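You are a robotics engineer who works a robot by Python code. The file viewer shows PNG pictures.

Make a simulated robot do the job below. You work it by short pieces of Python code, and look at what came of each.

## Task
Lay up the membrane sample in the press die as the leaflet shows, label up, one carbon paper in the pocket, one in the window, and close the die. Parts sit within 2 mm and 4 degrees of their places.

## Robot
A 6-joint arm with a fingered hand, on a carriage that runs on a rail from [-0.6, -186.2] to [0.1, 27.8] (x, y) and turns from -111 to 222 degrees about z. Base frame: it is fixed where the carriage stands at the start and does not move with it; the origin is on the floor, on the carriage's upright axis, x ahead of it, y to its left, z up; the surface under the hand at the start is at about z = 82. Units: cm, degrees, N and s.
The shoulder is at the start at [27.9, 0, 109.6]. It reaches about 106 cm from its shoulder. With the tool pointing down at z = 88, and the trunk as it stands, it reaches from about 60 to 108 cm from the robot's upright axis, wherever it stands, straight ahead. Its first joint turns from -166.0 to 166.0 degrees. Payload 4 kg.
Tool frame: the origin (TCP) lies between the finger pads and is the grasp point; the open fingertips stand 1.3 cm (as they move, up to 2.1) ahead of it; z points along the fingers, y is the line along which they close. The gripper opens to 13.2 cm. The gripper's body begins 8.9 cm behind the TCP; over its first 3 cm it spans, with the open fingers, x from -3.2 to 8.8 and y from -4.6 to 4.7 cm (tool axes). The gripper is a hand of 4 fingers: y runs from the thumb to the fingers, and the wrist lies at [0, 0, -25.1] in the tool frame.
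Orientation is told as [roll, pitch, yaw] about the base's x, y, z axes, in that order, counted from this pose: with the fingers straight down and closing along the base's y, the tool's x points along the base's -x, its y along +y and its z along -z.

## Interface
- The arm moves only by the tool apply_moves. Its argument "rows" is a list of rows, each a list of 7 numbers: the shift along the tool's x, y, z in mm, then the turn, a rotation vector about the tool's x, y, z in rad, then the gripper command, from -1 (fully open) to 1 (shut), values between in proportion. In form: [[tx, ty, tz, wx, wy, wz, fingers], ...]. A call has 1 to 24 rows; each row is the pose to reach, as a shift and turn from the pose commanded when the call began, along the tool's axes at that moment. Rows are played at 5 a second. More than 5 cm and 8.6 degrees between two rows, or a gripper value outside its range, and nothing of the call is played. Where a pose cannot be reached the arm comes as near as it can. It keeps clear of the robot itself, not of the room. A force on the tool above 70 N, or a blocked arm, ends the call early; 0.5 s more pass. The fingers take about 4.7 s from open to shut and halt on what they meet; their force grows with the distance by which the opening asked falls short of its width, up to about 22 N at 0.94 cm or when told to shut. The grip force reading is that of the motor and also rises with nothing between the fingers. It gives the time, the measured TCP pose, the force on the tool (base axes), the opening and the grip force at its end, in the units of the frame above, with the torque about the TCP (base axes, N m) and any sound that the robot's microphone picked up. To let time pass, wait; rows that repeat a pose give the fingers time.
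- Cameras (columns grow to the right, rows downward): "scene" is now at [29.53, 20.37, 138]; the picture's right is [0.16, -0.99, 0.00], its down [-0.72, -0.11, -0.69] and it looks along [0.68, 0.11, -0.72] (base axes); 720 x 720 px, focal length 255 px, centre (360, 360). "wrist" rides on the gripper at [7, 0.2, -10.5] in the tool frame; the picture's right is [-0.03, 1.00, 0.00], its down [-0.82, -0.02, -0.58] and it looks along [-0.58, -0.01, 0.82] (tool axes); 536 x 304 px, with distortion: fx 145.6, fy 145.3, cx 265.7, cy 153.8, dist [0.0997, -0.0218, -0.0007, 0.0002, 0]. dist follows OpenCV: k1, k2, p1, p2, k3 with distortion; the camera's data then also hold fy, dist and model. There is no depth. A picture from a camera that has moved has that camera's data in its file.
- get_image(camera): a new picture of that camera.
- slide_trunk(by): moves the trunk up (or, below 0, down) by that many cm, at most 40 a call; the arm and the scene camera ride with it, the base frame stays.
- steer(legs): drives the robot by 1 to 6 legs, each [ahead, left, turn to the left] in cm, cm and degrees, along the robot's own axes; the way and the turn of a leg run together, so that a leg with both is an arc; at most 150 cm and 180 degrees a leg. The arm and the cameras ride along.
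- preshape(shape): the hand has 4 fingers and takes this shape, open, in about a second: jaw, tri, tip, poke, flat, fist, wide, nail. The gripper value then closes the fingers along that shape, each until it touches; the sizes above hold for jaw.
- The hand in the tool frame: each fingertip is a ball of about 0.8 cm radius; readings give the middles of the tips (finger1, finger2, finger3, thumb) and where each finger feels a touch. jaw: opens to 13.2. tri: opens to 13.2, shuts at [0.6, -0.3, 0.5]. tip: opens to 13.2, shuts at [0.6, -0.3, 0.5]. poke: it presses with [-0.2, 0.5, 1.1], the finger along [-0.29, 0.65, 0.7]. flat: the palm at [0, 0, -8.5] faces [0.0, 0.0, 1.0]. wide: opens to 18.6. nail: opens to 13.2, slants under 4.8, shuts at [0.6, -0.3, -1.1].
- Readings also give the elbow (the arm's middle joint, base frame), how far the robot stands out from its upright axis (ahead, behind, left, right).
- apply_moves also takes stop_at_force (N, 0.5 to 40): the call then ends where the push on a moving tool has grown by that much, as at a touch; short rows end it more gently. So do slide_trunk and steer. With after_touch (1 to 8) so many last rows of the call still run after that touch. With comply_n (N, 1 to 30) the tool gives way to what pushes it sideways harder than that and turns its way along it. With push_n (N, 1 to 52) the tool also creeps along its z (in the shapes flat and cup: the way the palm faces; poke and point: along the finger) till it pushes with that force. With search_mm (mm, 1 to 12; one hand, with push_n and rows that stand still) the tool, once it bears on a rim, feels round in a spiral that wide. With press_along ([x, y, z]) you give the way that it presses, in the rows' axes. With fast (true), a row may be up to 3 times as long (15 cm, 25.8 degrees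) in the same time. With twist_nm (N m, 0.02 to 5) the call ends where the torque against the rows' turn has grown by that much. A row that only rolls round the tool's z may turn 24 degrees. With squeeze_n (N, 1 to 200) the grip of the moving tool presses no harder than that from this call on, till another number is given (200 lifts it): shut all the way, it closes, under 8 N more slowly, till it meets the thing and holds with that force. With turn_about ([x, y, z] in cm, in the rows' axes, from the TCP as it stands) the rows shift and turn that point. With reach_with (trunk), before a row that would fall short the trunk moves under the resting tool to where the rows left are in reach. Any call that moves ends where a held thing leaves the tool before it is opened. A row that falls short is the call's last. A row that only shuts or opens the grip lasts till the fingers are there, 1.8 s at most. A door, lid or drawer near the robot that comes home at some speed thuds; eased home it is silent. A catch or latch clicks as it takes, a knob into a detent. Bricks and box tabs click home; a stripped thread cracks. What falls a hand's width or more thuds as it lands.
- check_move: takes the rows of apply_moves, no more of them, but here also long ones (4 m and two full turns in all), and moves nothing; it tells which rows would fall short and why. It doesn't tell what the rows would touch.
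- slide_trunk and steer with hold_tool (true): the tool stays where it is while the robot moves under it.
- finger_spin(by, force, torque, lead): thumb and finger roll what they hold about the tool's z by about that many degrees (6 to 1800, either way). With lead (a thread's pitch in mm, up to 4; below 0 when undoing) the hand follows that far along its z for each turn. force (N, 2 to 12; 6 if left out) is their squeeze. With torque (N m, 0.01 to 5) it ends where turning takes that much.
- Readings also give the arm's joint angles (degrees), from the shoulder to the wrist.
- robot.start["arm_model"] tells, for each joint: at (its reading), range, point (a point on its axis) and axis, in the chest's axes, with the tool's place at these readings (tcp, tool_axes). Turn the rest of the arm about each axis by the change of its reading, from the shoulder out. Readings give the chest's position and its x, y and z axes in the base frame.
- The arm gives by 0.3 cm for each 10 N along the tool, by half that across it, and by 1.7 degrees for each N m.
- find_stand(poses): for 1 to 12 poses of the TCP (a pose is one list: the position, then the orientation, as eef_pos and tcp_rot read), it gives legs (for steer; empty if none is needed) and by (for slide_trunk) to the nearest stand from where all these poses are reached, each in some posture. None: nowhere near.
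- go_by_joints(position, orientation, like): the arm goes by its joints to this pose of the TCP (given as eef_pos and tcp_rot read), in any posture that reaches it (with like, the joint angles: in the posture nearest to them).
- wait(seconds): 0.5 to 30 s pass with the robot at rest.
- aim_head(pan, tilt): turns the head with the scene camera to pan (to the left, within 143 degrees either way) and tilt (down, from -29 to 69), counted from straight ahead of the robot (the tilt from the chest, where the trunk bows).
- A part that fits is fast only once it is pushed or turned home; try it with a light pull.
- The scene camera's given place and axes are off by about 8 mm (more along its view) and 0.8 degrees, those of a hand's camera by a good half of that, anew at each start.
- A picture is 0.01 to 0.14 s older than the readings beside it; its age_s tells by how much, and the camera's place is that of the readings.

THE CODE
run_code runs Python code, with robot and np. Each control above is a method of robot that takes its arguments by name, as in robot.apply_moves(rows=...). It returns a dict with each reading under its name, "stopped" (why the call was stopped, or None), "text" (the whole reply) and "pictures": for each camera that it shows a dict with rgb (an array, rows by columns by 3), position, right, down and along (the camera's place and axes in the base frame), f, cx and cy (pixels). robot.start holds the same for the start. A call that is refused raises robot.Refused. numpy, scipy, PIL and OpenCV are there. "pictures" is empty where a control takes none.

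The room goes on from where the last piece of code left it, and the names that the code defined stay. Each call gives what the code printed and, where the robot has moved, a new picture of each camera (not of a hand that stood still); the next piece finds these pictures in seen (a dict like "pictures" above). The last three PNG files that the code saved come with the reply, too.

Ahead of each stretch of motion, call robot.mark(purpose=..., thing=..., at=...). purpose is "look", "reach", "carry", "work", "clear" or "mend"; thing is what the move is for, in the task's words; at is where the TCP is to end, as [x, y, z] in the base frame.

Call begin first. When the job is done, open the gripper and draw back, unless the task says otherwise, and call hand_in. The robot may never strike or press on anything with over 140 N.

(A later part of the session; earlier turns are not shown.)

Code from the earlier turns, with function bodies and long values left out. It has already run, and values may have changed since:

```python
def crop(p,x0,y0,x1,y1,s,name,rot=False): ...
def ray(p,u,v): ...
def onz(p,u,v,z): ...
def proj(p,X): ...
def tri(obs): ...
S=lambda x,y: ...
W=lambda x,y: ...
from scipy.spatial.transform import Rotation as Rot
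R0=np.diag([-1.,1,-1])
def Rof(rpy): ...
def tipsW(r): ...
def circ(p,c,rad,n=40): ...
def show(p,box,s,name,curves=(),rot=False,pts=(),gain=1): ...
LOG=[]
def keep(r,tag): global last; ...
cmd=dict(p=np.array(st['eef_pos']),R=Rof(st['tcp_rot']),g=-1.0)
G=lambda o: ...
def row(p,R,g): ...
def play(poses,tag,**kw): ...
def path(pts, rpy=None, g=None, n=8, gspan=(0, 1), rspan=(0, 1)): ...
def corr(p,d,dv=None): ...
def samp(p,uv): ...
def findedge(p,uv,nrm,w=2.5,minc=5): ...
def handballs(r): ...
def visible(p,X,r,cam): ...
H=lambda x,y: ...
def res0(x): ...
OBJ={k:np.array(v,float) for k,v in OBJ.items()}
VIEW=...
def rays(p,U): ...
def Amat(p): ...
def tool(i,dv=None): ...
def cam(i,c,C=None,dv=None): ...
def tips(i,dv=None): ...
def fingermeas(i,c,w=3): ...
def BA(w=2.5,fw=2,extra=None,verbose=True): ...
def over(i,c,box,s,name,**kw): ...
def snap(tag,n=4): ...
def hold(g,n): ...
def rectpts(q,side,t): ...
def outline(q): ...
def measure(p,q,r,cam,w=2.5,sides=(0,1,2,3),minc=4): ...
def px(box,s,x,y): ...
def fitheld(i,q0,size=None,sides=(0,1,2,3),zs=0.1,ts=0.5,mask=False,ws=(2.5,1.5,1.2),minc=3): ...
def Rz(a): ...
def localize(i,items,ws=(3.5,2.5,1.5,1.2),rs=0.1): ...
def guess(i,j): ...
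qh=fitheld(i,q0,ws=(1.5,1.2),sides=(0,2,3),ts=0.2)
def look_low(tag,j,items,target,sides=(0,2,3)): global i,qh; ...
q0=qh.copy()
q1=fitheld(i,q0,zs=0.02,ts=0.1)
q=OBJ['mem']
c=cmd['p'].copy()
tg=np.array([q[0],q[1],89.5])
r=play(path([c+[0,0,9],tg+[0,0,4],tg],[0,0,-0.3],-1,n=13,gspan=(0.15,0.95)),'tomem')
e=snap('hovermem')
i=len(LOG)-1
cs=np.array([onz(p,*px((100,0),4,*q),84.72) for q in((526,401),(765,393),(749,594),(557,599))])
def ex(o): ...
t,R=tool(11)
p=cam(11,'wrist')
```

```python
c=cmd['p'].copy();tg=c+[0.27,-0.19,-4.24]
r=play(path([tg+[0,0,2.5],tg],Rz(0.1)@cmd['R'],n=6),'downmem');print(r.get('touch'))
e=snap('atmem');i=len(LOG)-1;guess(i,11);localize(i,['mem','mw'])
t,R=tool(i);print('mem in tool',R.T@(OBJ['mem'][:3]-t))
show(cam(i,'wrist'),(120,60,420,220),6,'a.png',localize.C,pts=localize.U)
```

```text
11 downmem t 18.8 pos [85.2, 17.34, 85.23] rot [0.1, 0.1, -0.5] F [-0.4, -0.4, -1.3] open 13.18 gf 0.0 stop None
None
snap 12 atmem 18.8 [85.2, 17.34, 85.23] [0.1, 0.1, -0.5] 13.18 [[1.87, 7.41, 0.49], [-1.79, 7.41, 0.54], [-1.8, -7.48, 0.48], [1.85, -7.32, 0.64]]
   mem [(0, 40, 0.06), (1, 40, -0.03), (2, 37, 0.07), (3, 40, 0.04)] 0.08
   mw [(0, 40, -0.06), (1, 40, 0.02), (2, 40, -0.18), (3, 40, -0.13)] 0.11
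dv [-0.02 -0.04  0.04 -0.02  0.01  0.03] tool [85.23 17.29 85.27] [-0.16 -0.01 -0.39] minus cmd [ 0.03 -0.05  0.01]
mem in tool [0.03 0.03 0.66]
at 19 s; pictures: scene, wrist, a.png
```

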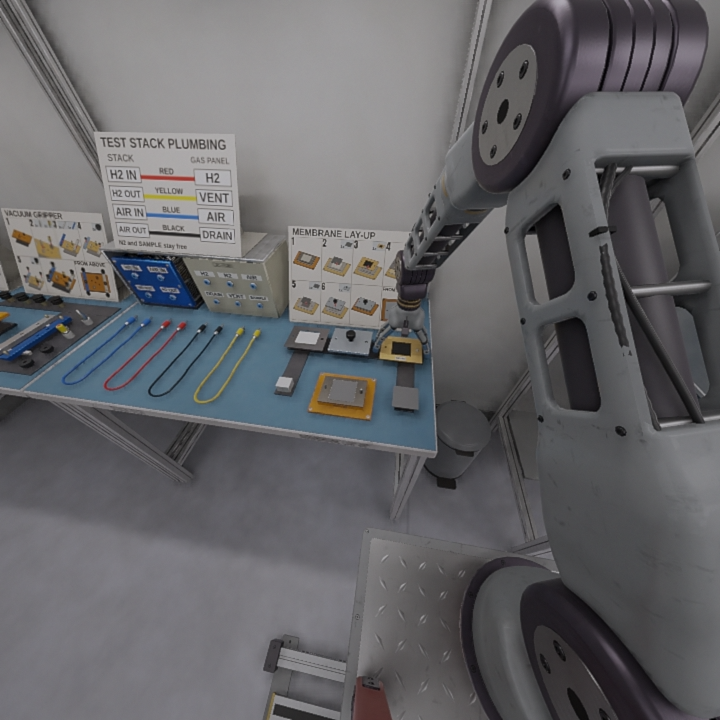

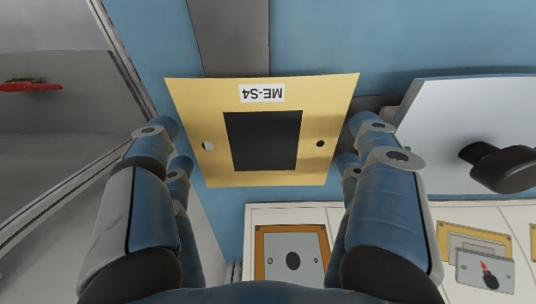

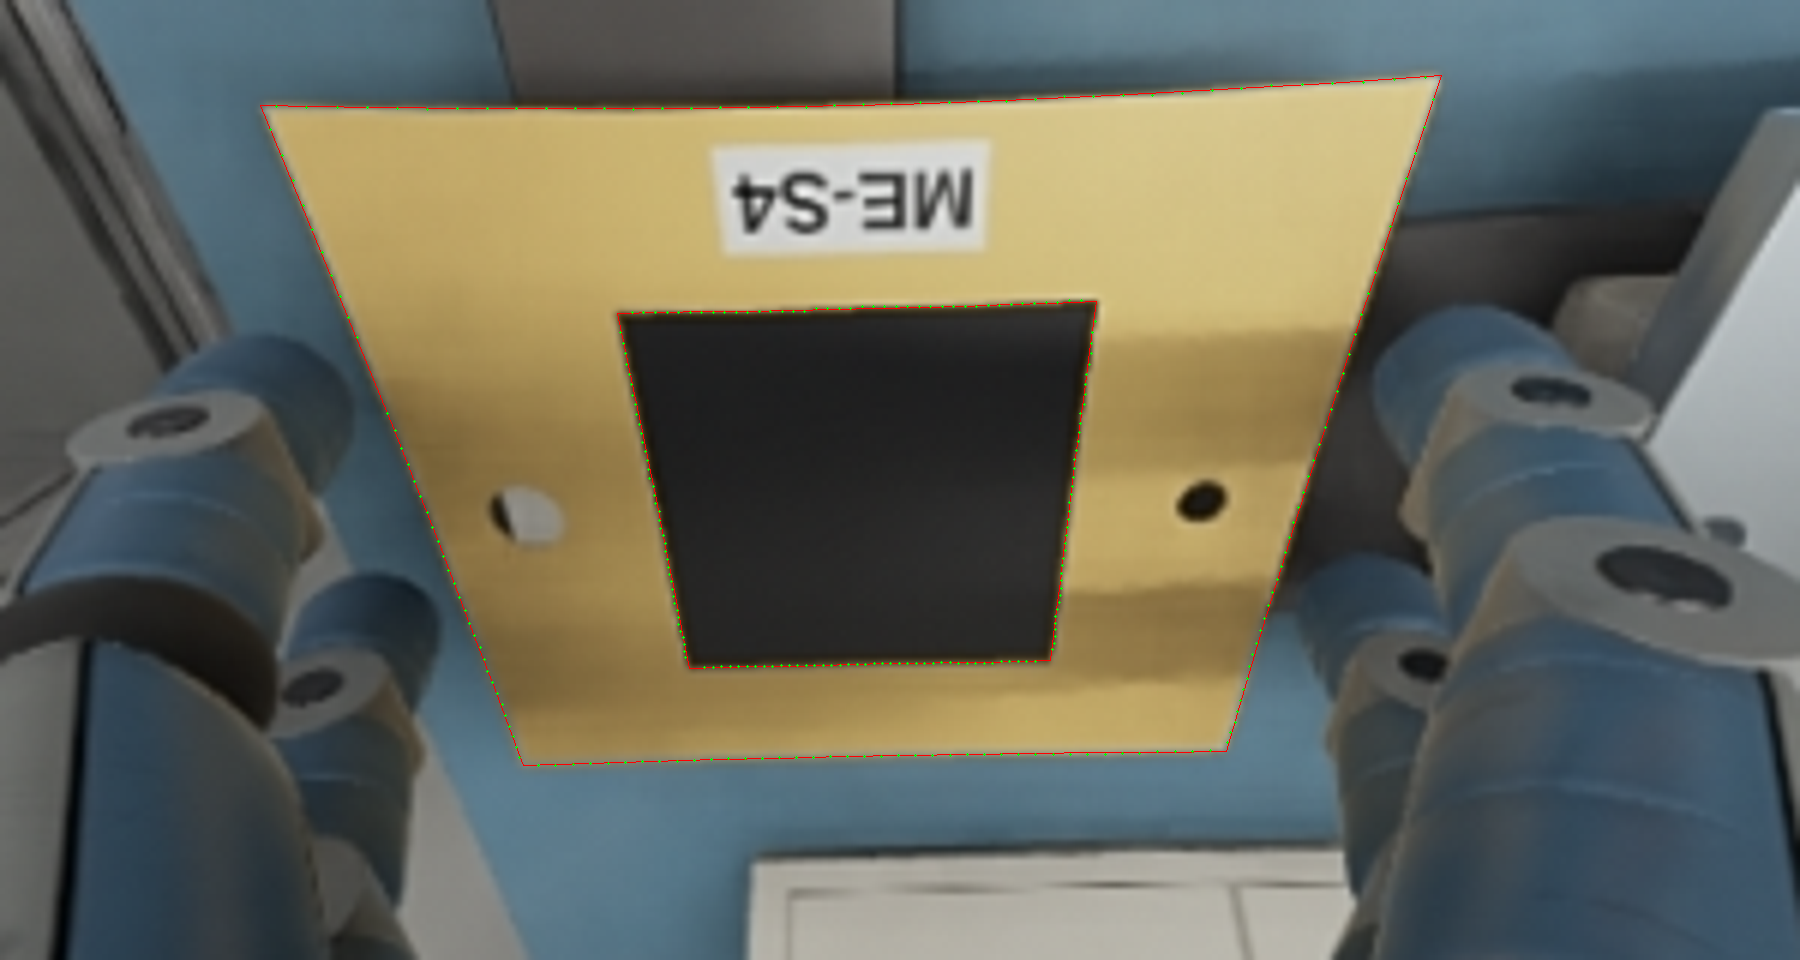

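```python
r=play(hold(G(11.3),3),'gripmem',squeeze_n=2);print(r.get('touch'))
e=snap('gripmem');i=len(LOG)-1;guess(i,12)
show(cam(i,'wrist'),(120,60,420,220),6,'a.png',localize.C)
```

```text
12 gripmem t 20.2 pos [85.2, 17.35, 85.27] rot [0.1, 0.0, -0.5] F [-0.6, 0.0, 0.4] open 11.73 gf 2.0 stop None
[[1.82, 5.9, 0.48], [-1.85, 5.87, 0.36], [-1.88, -6.1, 0.44], [1.84, -6.13, 0.38]]
snap 13 gripmem 20.2 [85.2, 17.35, 85.27] [0.1, 0.0, -0.5] 11.73 [[1.82, 6.59, 0.46], [-1.8, 6.6, 0.52], [-1.8, -6.74, 0.44], [1.76, -6.81, 0.56]]
at 20 s; pictures: scene, wrist, a.png
```

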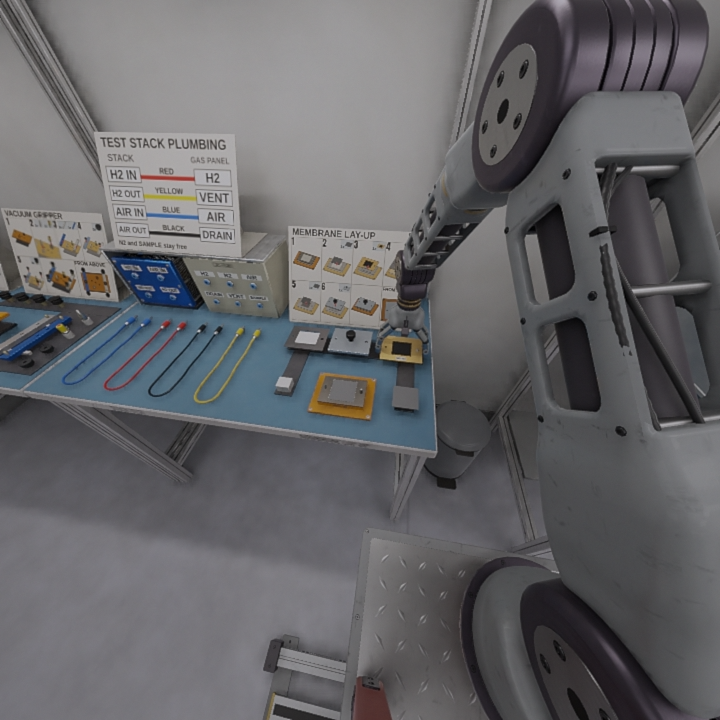

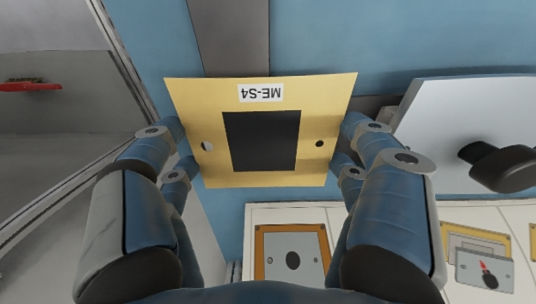

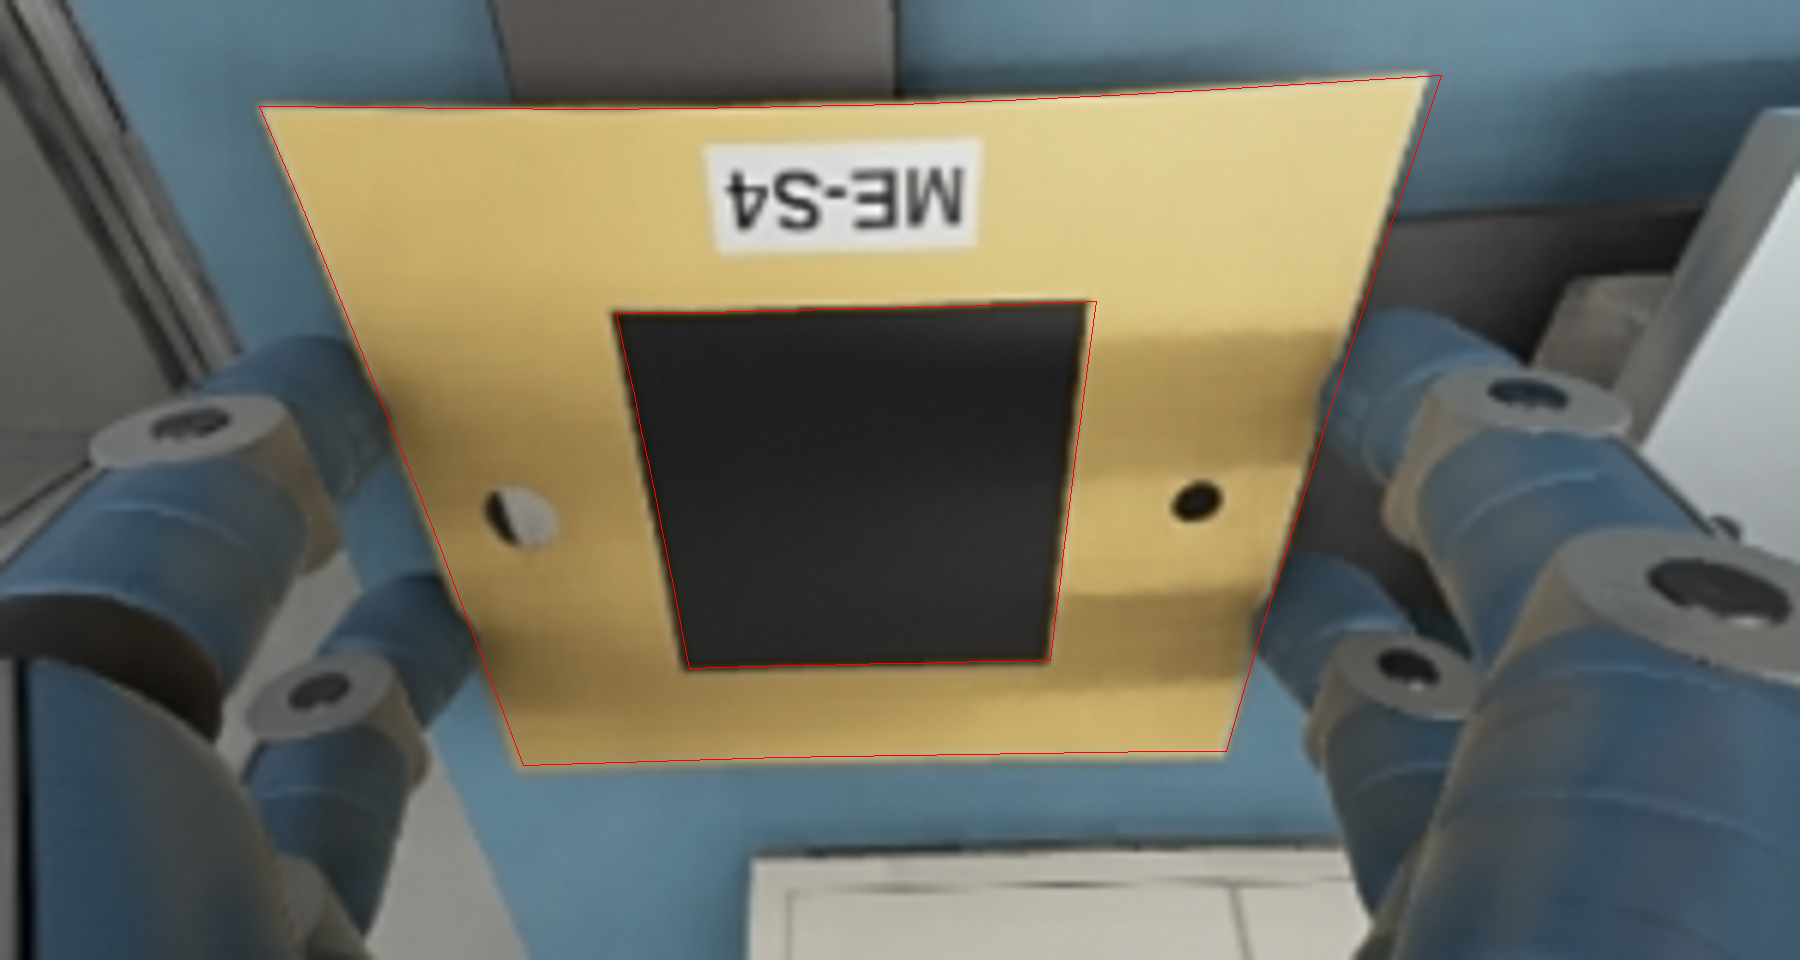

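```python
robot.mark(purpose='carry',thing='membrane sample',at=[67.8,31.65,85.05])
c=cmd['p'].copy();tg=np.array([67.8,31.62,87.1])
r=play(path([c+[0,0,5],c+[-1,0.5,6],tg+[0,0,4],tg],n=14),'carrymem');print(r.get('touch'))
e=snap('abovemem');i=len(LOG)-1;guess(i,4)
localize(i,['sR','sL','pR'])
show(cam(i,'wrist'),(0,20,420,220),4.2,'a.png',localize.C,pts=localize.U)
show(e['scene'],(290,330,400,430),12,'c.png',gain=1.4)
t,R=tool(i);q0=OBJ['mem'].copy();q0[:3]=t+R@[0.03,-0.05,0.66];qh=fitheld(i,q0,ts=2);HT=R.T@(qh[:3]-t);print(HT,OBJ['pk']-qh[:6])
q0=qh.copy();q0[3:5]=OBJ['mw'][3:5];qw=fitheld(i,q0,ts=2)
show(cam(i,'wrist'),(120,40,420,220),6,'b.png',[outline(qh),outline(qw)])
```

```text
13 carrymem t 23.5 pos [67.7, 31.6, 87.12] rot [0.3, 0.0, 0.0] F [0.4, 0.2, 0.7] open 11.78 gf 2.0 stop None
[[1.82, 5.88, 0.38], [-1.74, 6.01, 0.32], [-1.84, -6.03, 0.39], [1.77, -6.06, 0.55]]
snap 14 abovemem 23.5 [67.7, 31.6, 87.12] [0.3, 0.0, 0.0] 11.78 [[1.82, 6.59, 0.46], [-1.8, 6.6, 0.52], [-1.8, -6.74, 0.44], [1.76, -6.81, 0.56]]
   sR [(4, 31, -0.11)] 0.16
   sL [(4, 31, -0.01)] 0.09
   pR [(0, 40, 0.0), (2, 40, -0.01), (3, 16, -0.02)] 0.08
dv [ 0.06  0.03  0.03  0.08  0.03 -0.02] tool [67.81 31.62 87.12] [ 0.24  0.05 -0.11] minus cmd [0.01 0.   0.02]
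fit [67.79 31.59 86.44 10.12 12.15  0.22  0.65 -1.99] [(0, 40, -0.01), (1, 40, -0.01), (2, 38, -0.01), (3, 35, 0.0)]
[ 0.02 -0.03  0.68] [-0.01 -0.01 -2.28 -3.6  -5.65 -0.44]
fit [67.75 31.59 86.49  5.81  5.81  0.3   0.55 -1.67] [(0, 40, 0.0), (1, 40, 0.01), (2, 40, -0.0), (3, 40, -0.04)]
at 23 s; pictures: scene, wrist, a.png, c.png, b.png
```

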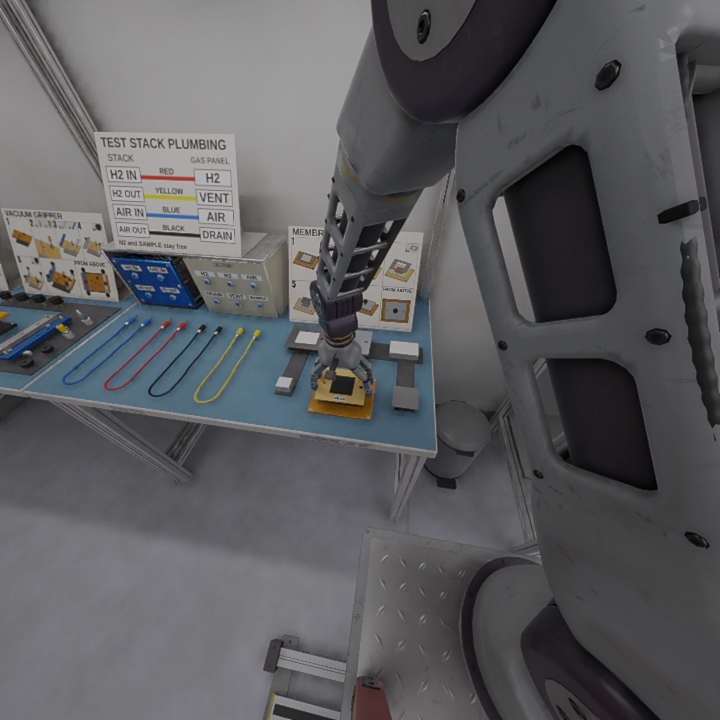

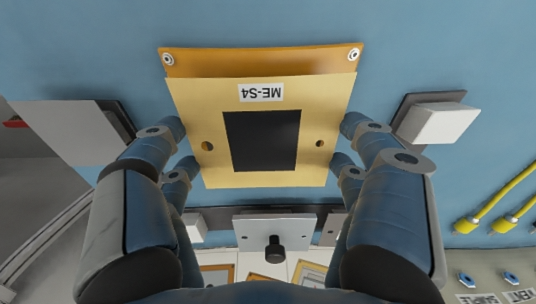

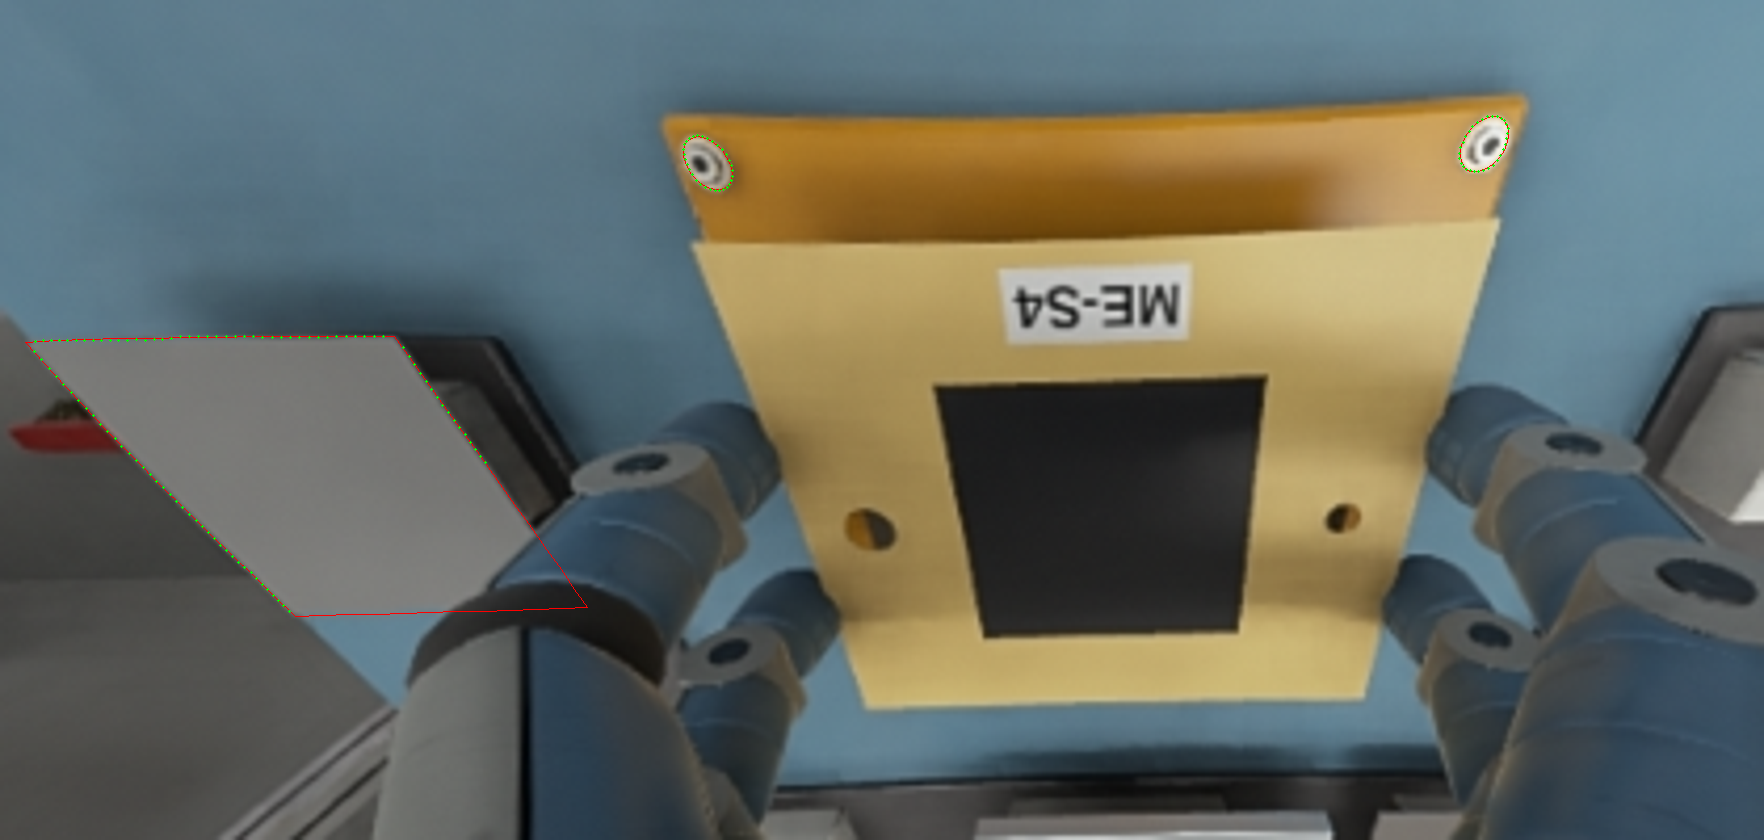

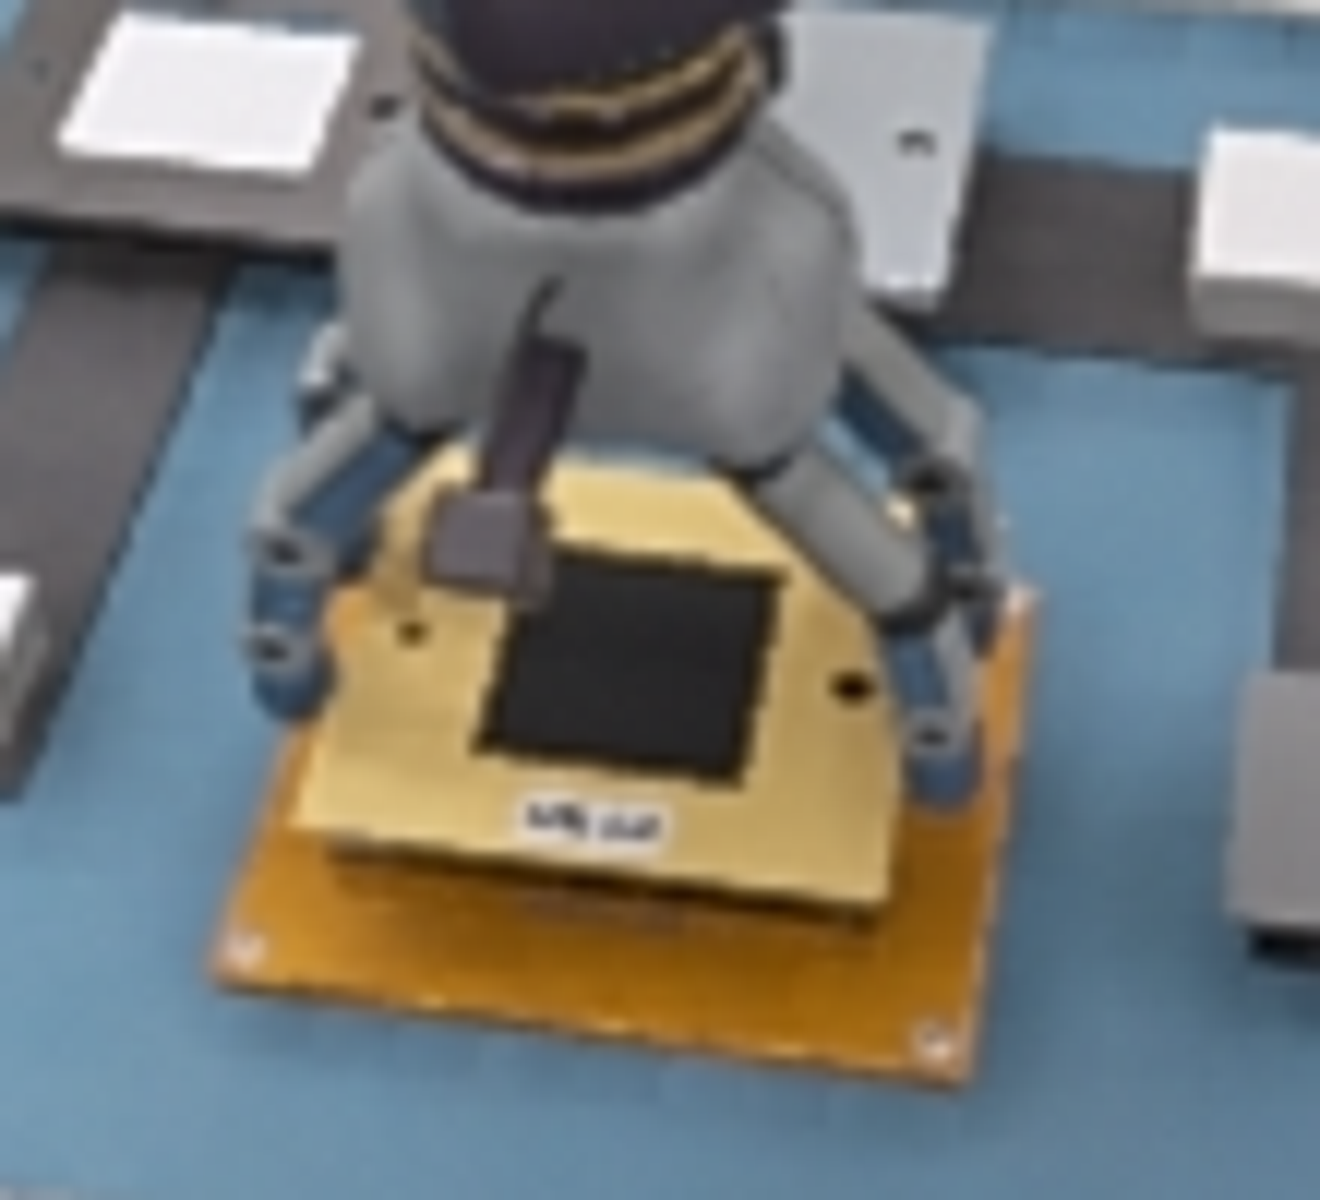

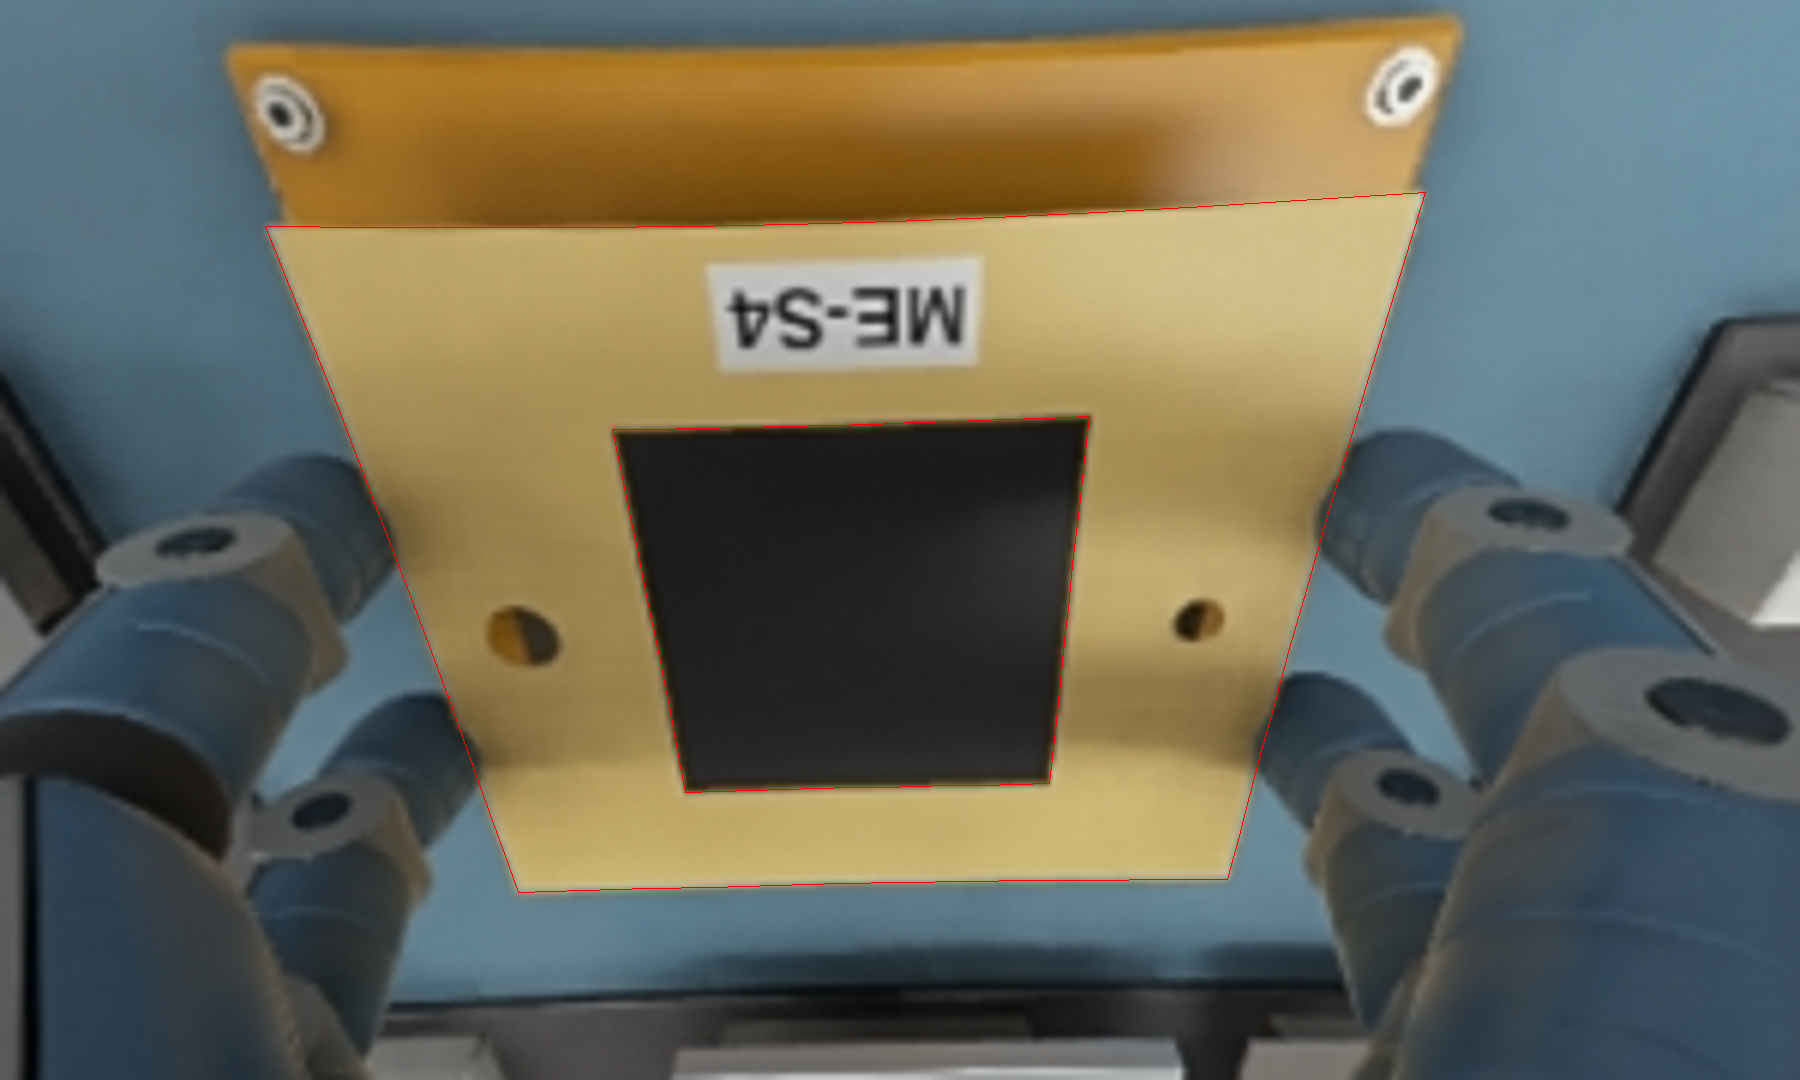

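```python
def Rxyz(a,b,c): return Rot.from_euler('xyz',[a,b,c],degrees=True).as_matrix()
c=cmd['p'].copy();tg=c+[0.01,-0.01,-2.0]
r=play(path([tg],Rxyz(-0.6,1.8,-0.45)@cmd['R'],n=7,rspan=(0,0.5)),'lowermem',stop_at_force=2.5);print(r.get('touch'))
e=snap('lowmem');i=len(LOG)-1;guess(i,14)
localize(i,['sR','sL','pR'])
t,R=tool(i);q0=qh.copy();q0[:3]=t+R@HT;q0[5:]=[-0.2,0,0];qh=fitheld(i,q0,ts=2);print(R.T@(qh[:3]-t),OBJ['pk']-qh[:6])
show(cam(i,'wrist'),(120,30,420,220),6,'b.png',localize.C)
```

```text
14 lowermem t 25.4 pos [67.83, 31.59, 85.01] rot [-0.4, 2.0, -0.5] F [-0.2, 0.0, -0.8] open 11.78 gf 1.7 stop None
[[1.74, 5.88, 0.45], [-1.81, 5.95, 0.36], [-1.75, -5.99, 0.35], [1.73, -6.05, 0.44]]
snap 15 lowmem 25.4 [67.83, 31.59, 85.01] [-0.4, 2.0, -0.5] 11.78 [[1.82, 6.59, 0.46], [-1.8, 6.6, 0.52], [-1.8, -6.74, 0.44], [1.76, -6.81, 0.56]]
   sR [(4, 35, -0.04)] 0.15
   sL [(4, 36, 0.05)] 0.14
   pR [(0, 27, 0.08), (1, 7, 0.11), (2, 26, -0.05), (3, 18, -0.06)] 0.1
dv [ 0.03  0.07 -0.1   0.05 -0.   -0.  ] tool [67.87 31.64 84.99] [-0.46  1.96 -0.49] minus cmd [ 0.06  0.03 -0.11]
fit [67.82 31.6  84.31 10.12 12.15 -0.1   0.02 -0.12] [(0, 40, 0.01), (1, 40, -0.0), (2, 38, 0.01), (3, 36, 0.03)]
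[ 0.02 -0.03  0.68] [-0.04 -0.02 -0.16 -3.6  -5.65 -0.12]
at 25 s; pictures: scene, wrist, b.png
```

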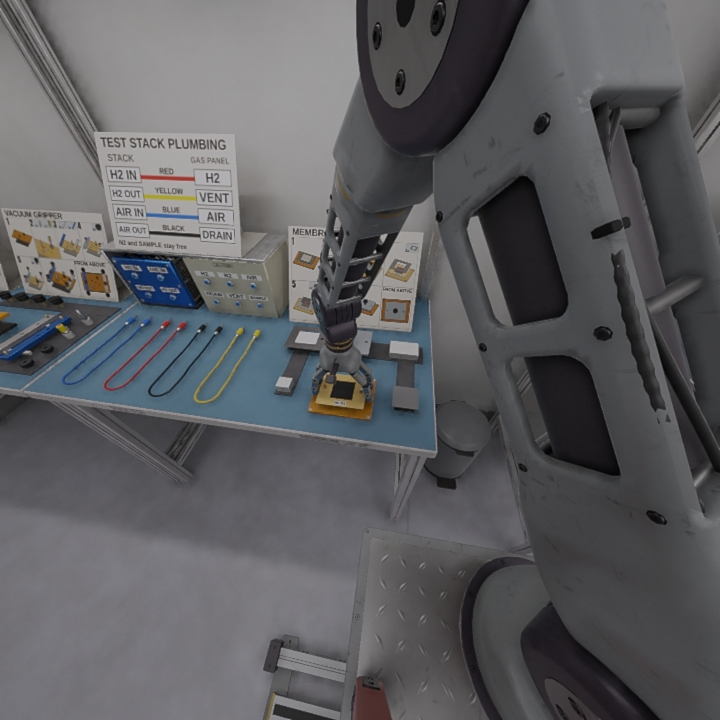

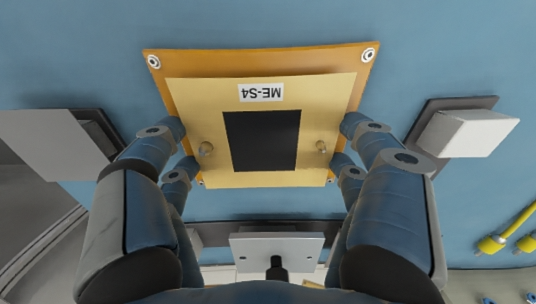

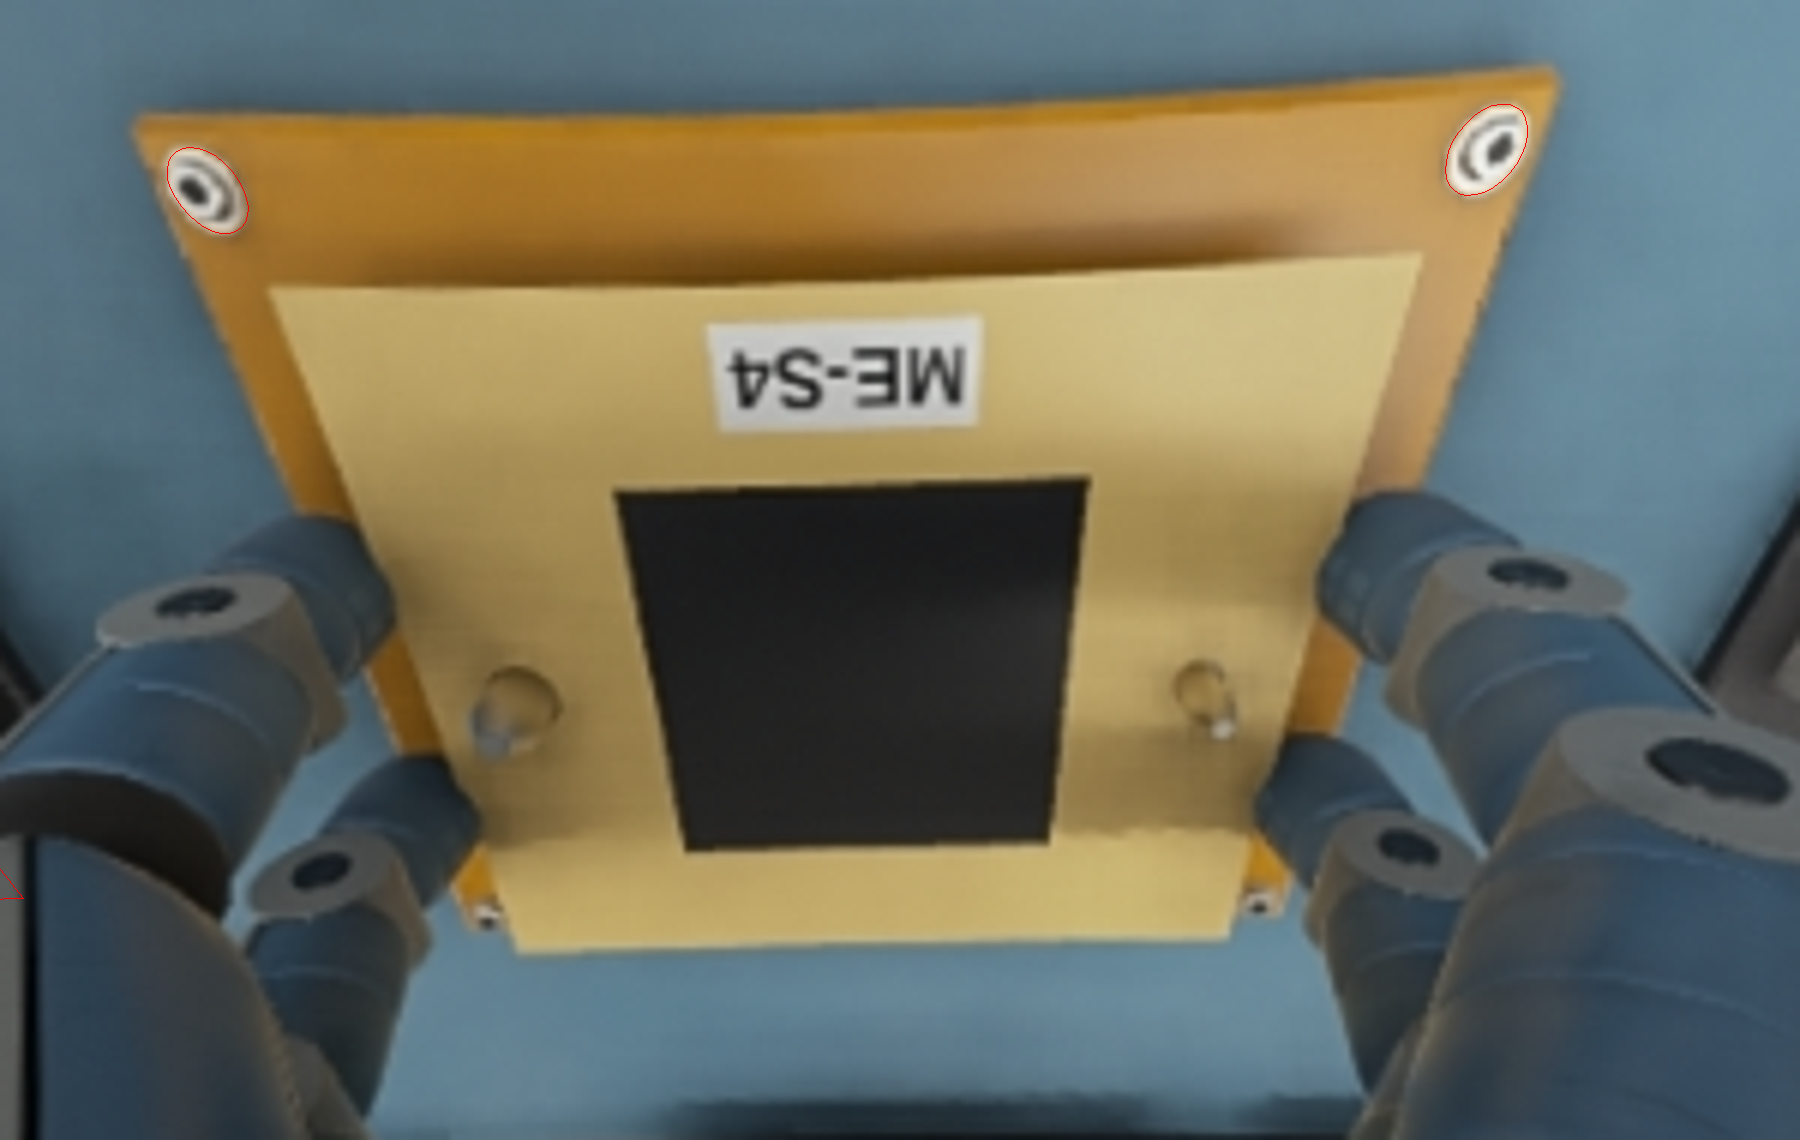

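```python
robot.mark(purpose='clear',thing='membrane sample',at=[float(x) for x in cmd['p']])
r=play(hold(G(13.0),2),'relmem');print(r.get('touch'))
e=snap('relmem');i=len(LOG)-1;guess(i,15)
localize(i,['sR','sL','pR'])
q0=qh.copy();q0[2]=84.2;qm=fitheld(i,q0,ts=2,zs=0.3);print(OBJ['pk']-qm[:6])
show(cam(i,'wrist'),(120,30,420,220),6,'b.png')
```

```text
15 relmem t 26.7 pos [67.83, 31.59, 85.03] rot [-0.4, 2.0, -0.5] F [-0.1, 0.4, -0.1] open 13.02 gf 0.1 stop None
None
snap 16 relmem 26.7 [67.83, 31.59, 85.03] [-0.4, 2.0, -0.5] 13.02 [[1.75, 7.3, 0.5], [-1.82, 7.26, 0.48], [-1.81, -7.47, 0.47], [1.81, -7.34, 0.58]]
   sR [(4, 35, -0.03)] 0.15
   sL [(4, 36, 0.09)] 0.16
   pR [(0, 27, 0.06), (1, 4, 0.23), (2, 26, -0.04), (3, 16, -0.11)] 0.1
dv [ 0.03  0.07 -0.1   0.05 -0.   -0.01] tool [67.87 31.63 85.  ] [-0.46  1.96 -0.49] minus cmd [ 0.06  0.02 -0.1 ]
fit [67.83 31.62 84.11 10.12 12.15 -0.26 -0.14  0.03] [(0, 40, -0.02), (1, 40, -0.02), (2, 40, 0.01), (3, 40, 0.04)]
[-0.05 -0.04  0.05 -3.6  -5.65  0.04]
at 27 s; pictures: scene, wrist, b.png
```

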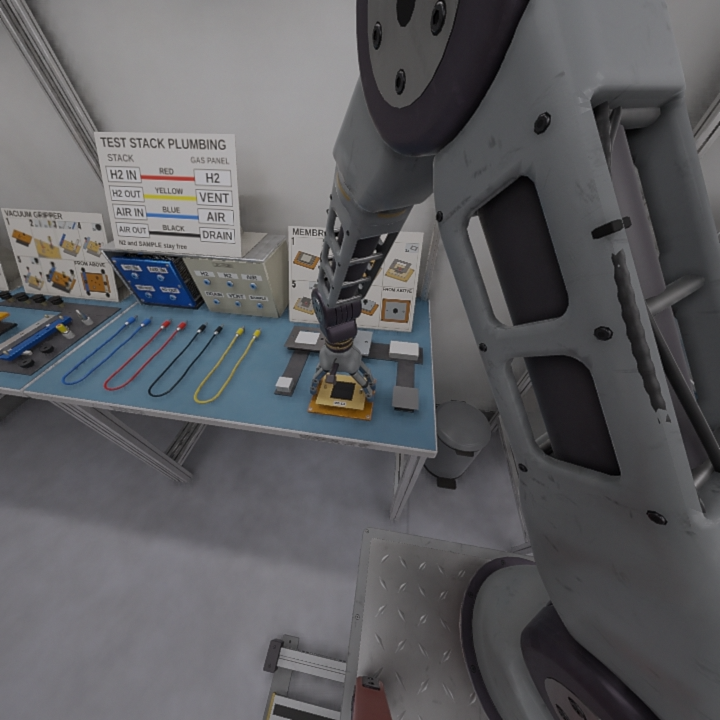

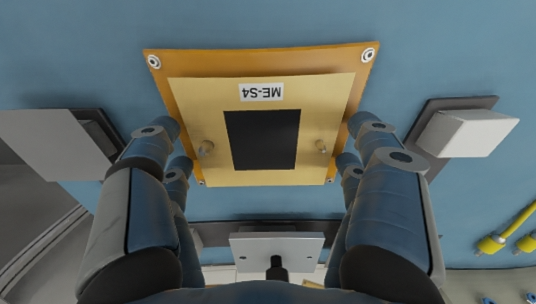

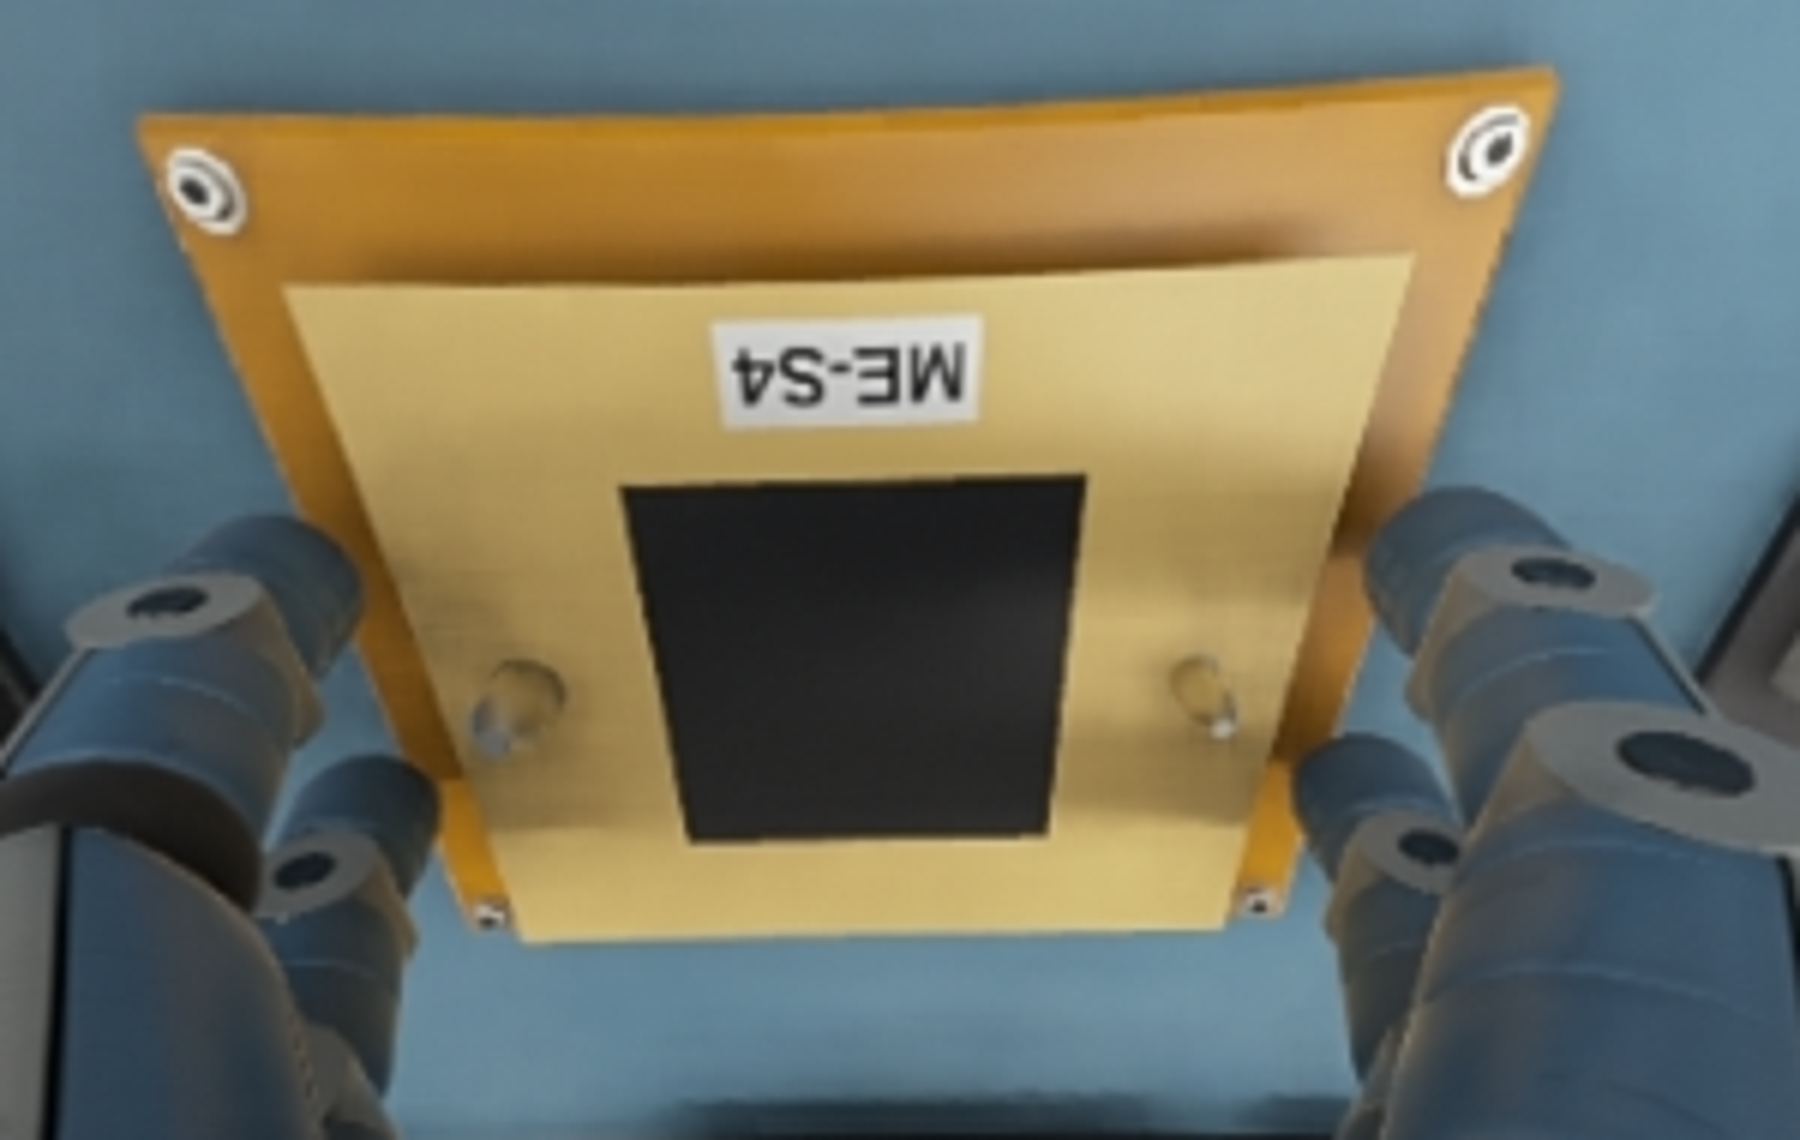

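```python
OBJ['mem2']=qm[:6].copy()
q=OBJ['fr'];robot.mark(purpose='reach',thing='window frame',at=[float(q[0]),float(q[1]),85.35])
c=cmd['p'].copy();tg=np.array([q[0],q[1],89.5])
ps=path([c+[0,0,8],c+[0,0,9],tg+[0,0,4.5],tg],[0,0,-90.2],G(11.6),n=20,gspan=(0.3,0.8),rspan=(0.25,1))
for p_,R_,g_ in ps[:8]: print(p_,Rot.from_matrix(R_@R0).as_euler('xyz',degrees=True))
print(robot.check_move(rows=[[float(x) for x in row(*a)] for a in ps])['text'])
r=play(ps,'toframe');print(r['joint angles'])
e=snap('hoverfr');i=len(LOG)-1;guess(i,11)
show(cam(i,'wrist'),(100,20,536,260),4,'b.png',[outline(OBJ[k]) for k in ('mem2','top','fr')])
```

```text
[67.81 31.61 85.28] [-0.61  1.8  -0.65]
[67.81 31.61 85.83] [-0.61  1.8  -0.65]
[67.82 31.62 86.72] [-0.61  1.8  -0.65]
[67.88 31.67 87.94] [-0.61  1.8  -0.65]
[68.11 31.86 89.42] [-0.61  1.8  -0.65]
[68.81 32.43 90.93] [-0.64  1.72 -4.13]
[70.07 33.48 92.02] [-0.68  1.63 -8.56]
[71.66 34.79 92.65] [ -0.71   1.51 -13.88]
every row is in reach
fingertips at the last pose, as now bent (base frame): [[93.0, 48.2, 89.0], [93.0, 44.6, 89.0], [78.3, 44.7, 89.0], [78.4, 48.3, 88.9]]
16 toframe t 31.2 pos [85.61, 46.58, 89.59] rot [0.0, 0.4, -90.4] F [-0.6, -0.1, 0.6] open 11.47 gf 0.0 stop None
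[-38.8, 59.5, 0.0, 56.6, 0.2, 63.8, 39.1]
snap 17 hoverfr 31.2 [85.61, 46.58, 89.59] [0.0, 0.4, -90.4] 11.47 [[1.78, 6.64, 0.57], [-1.8, 6.6, 0.49], [-1.75, -6.61, 0.5], [1.79, -6.61, 0.54]]
at 31 s; pictures: scene, wrist, b.png
```

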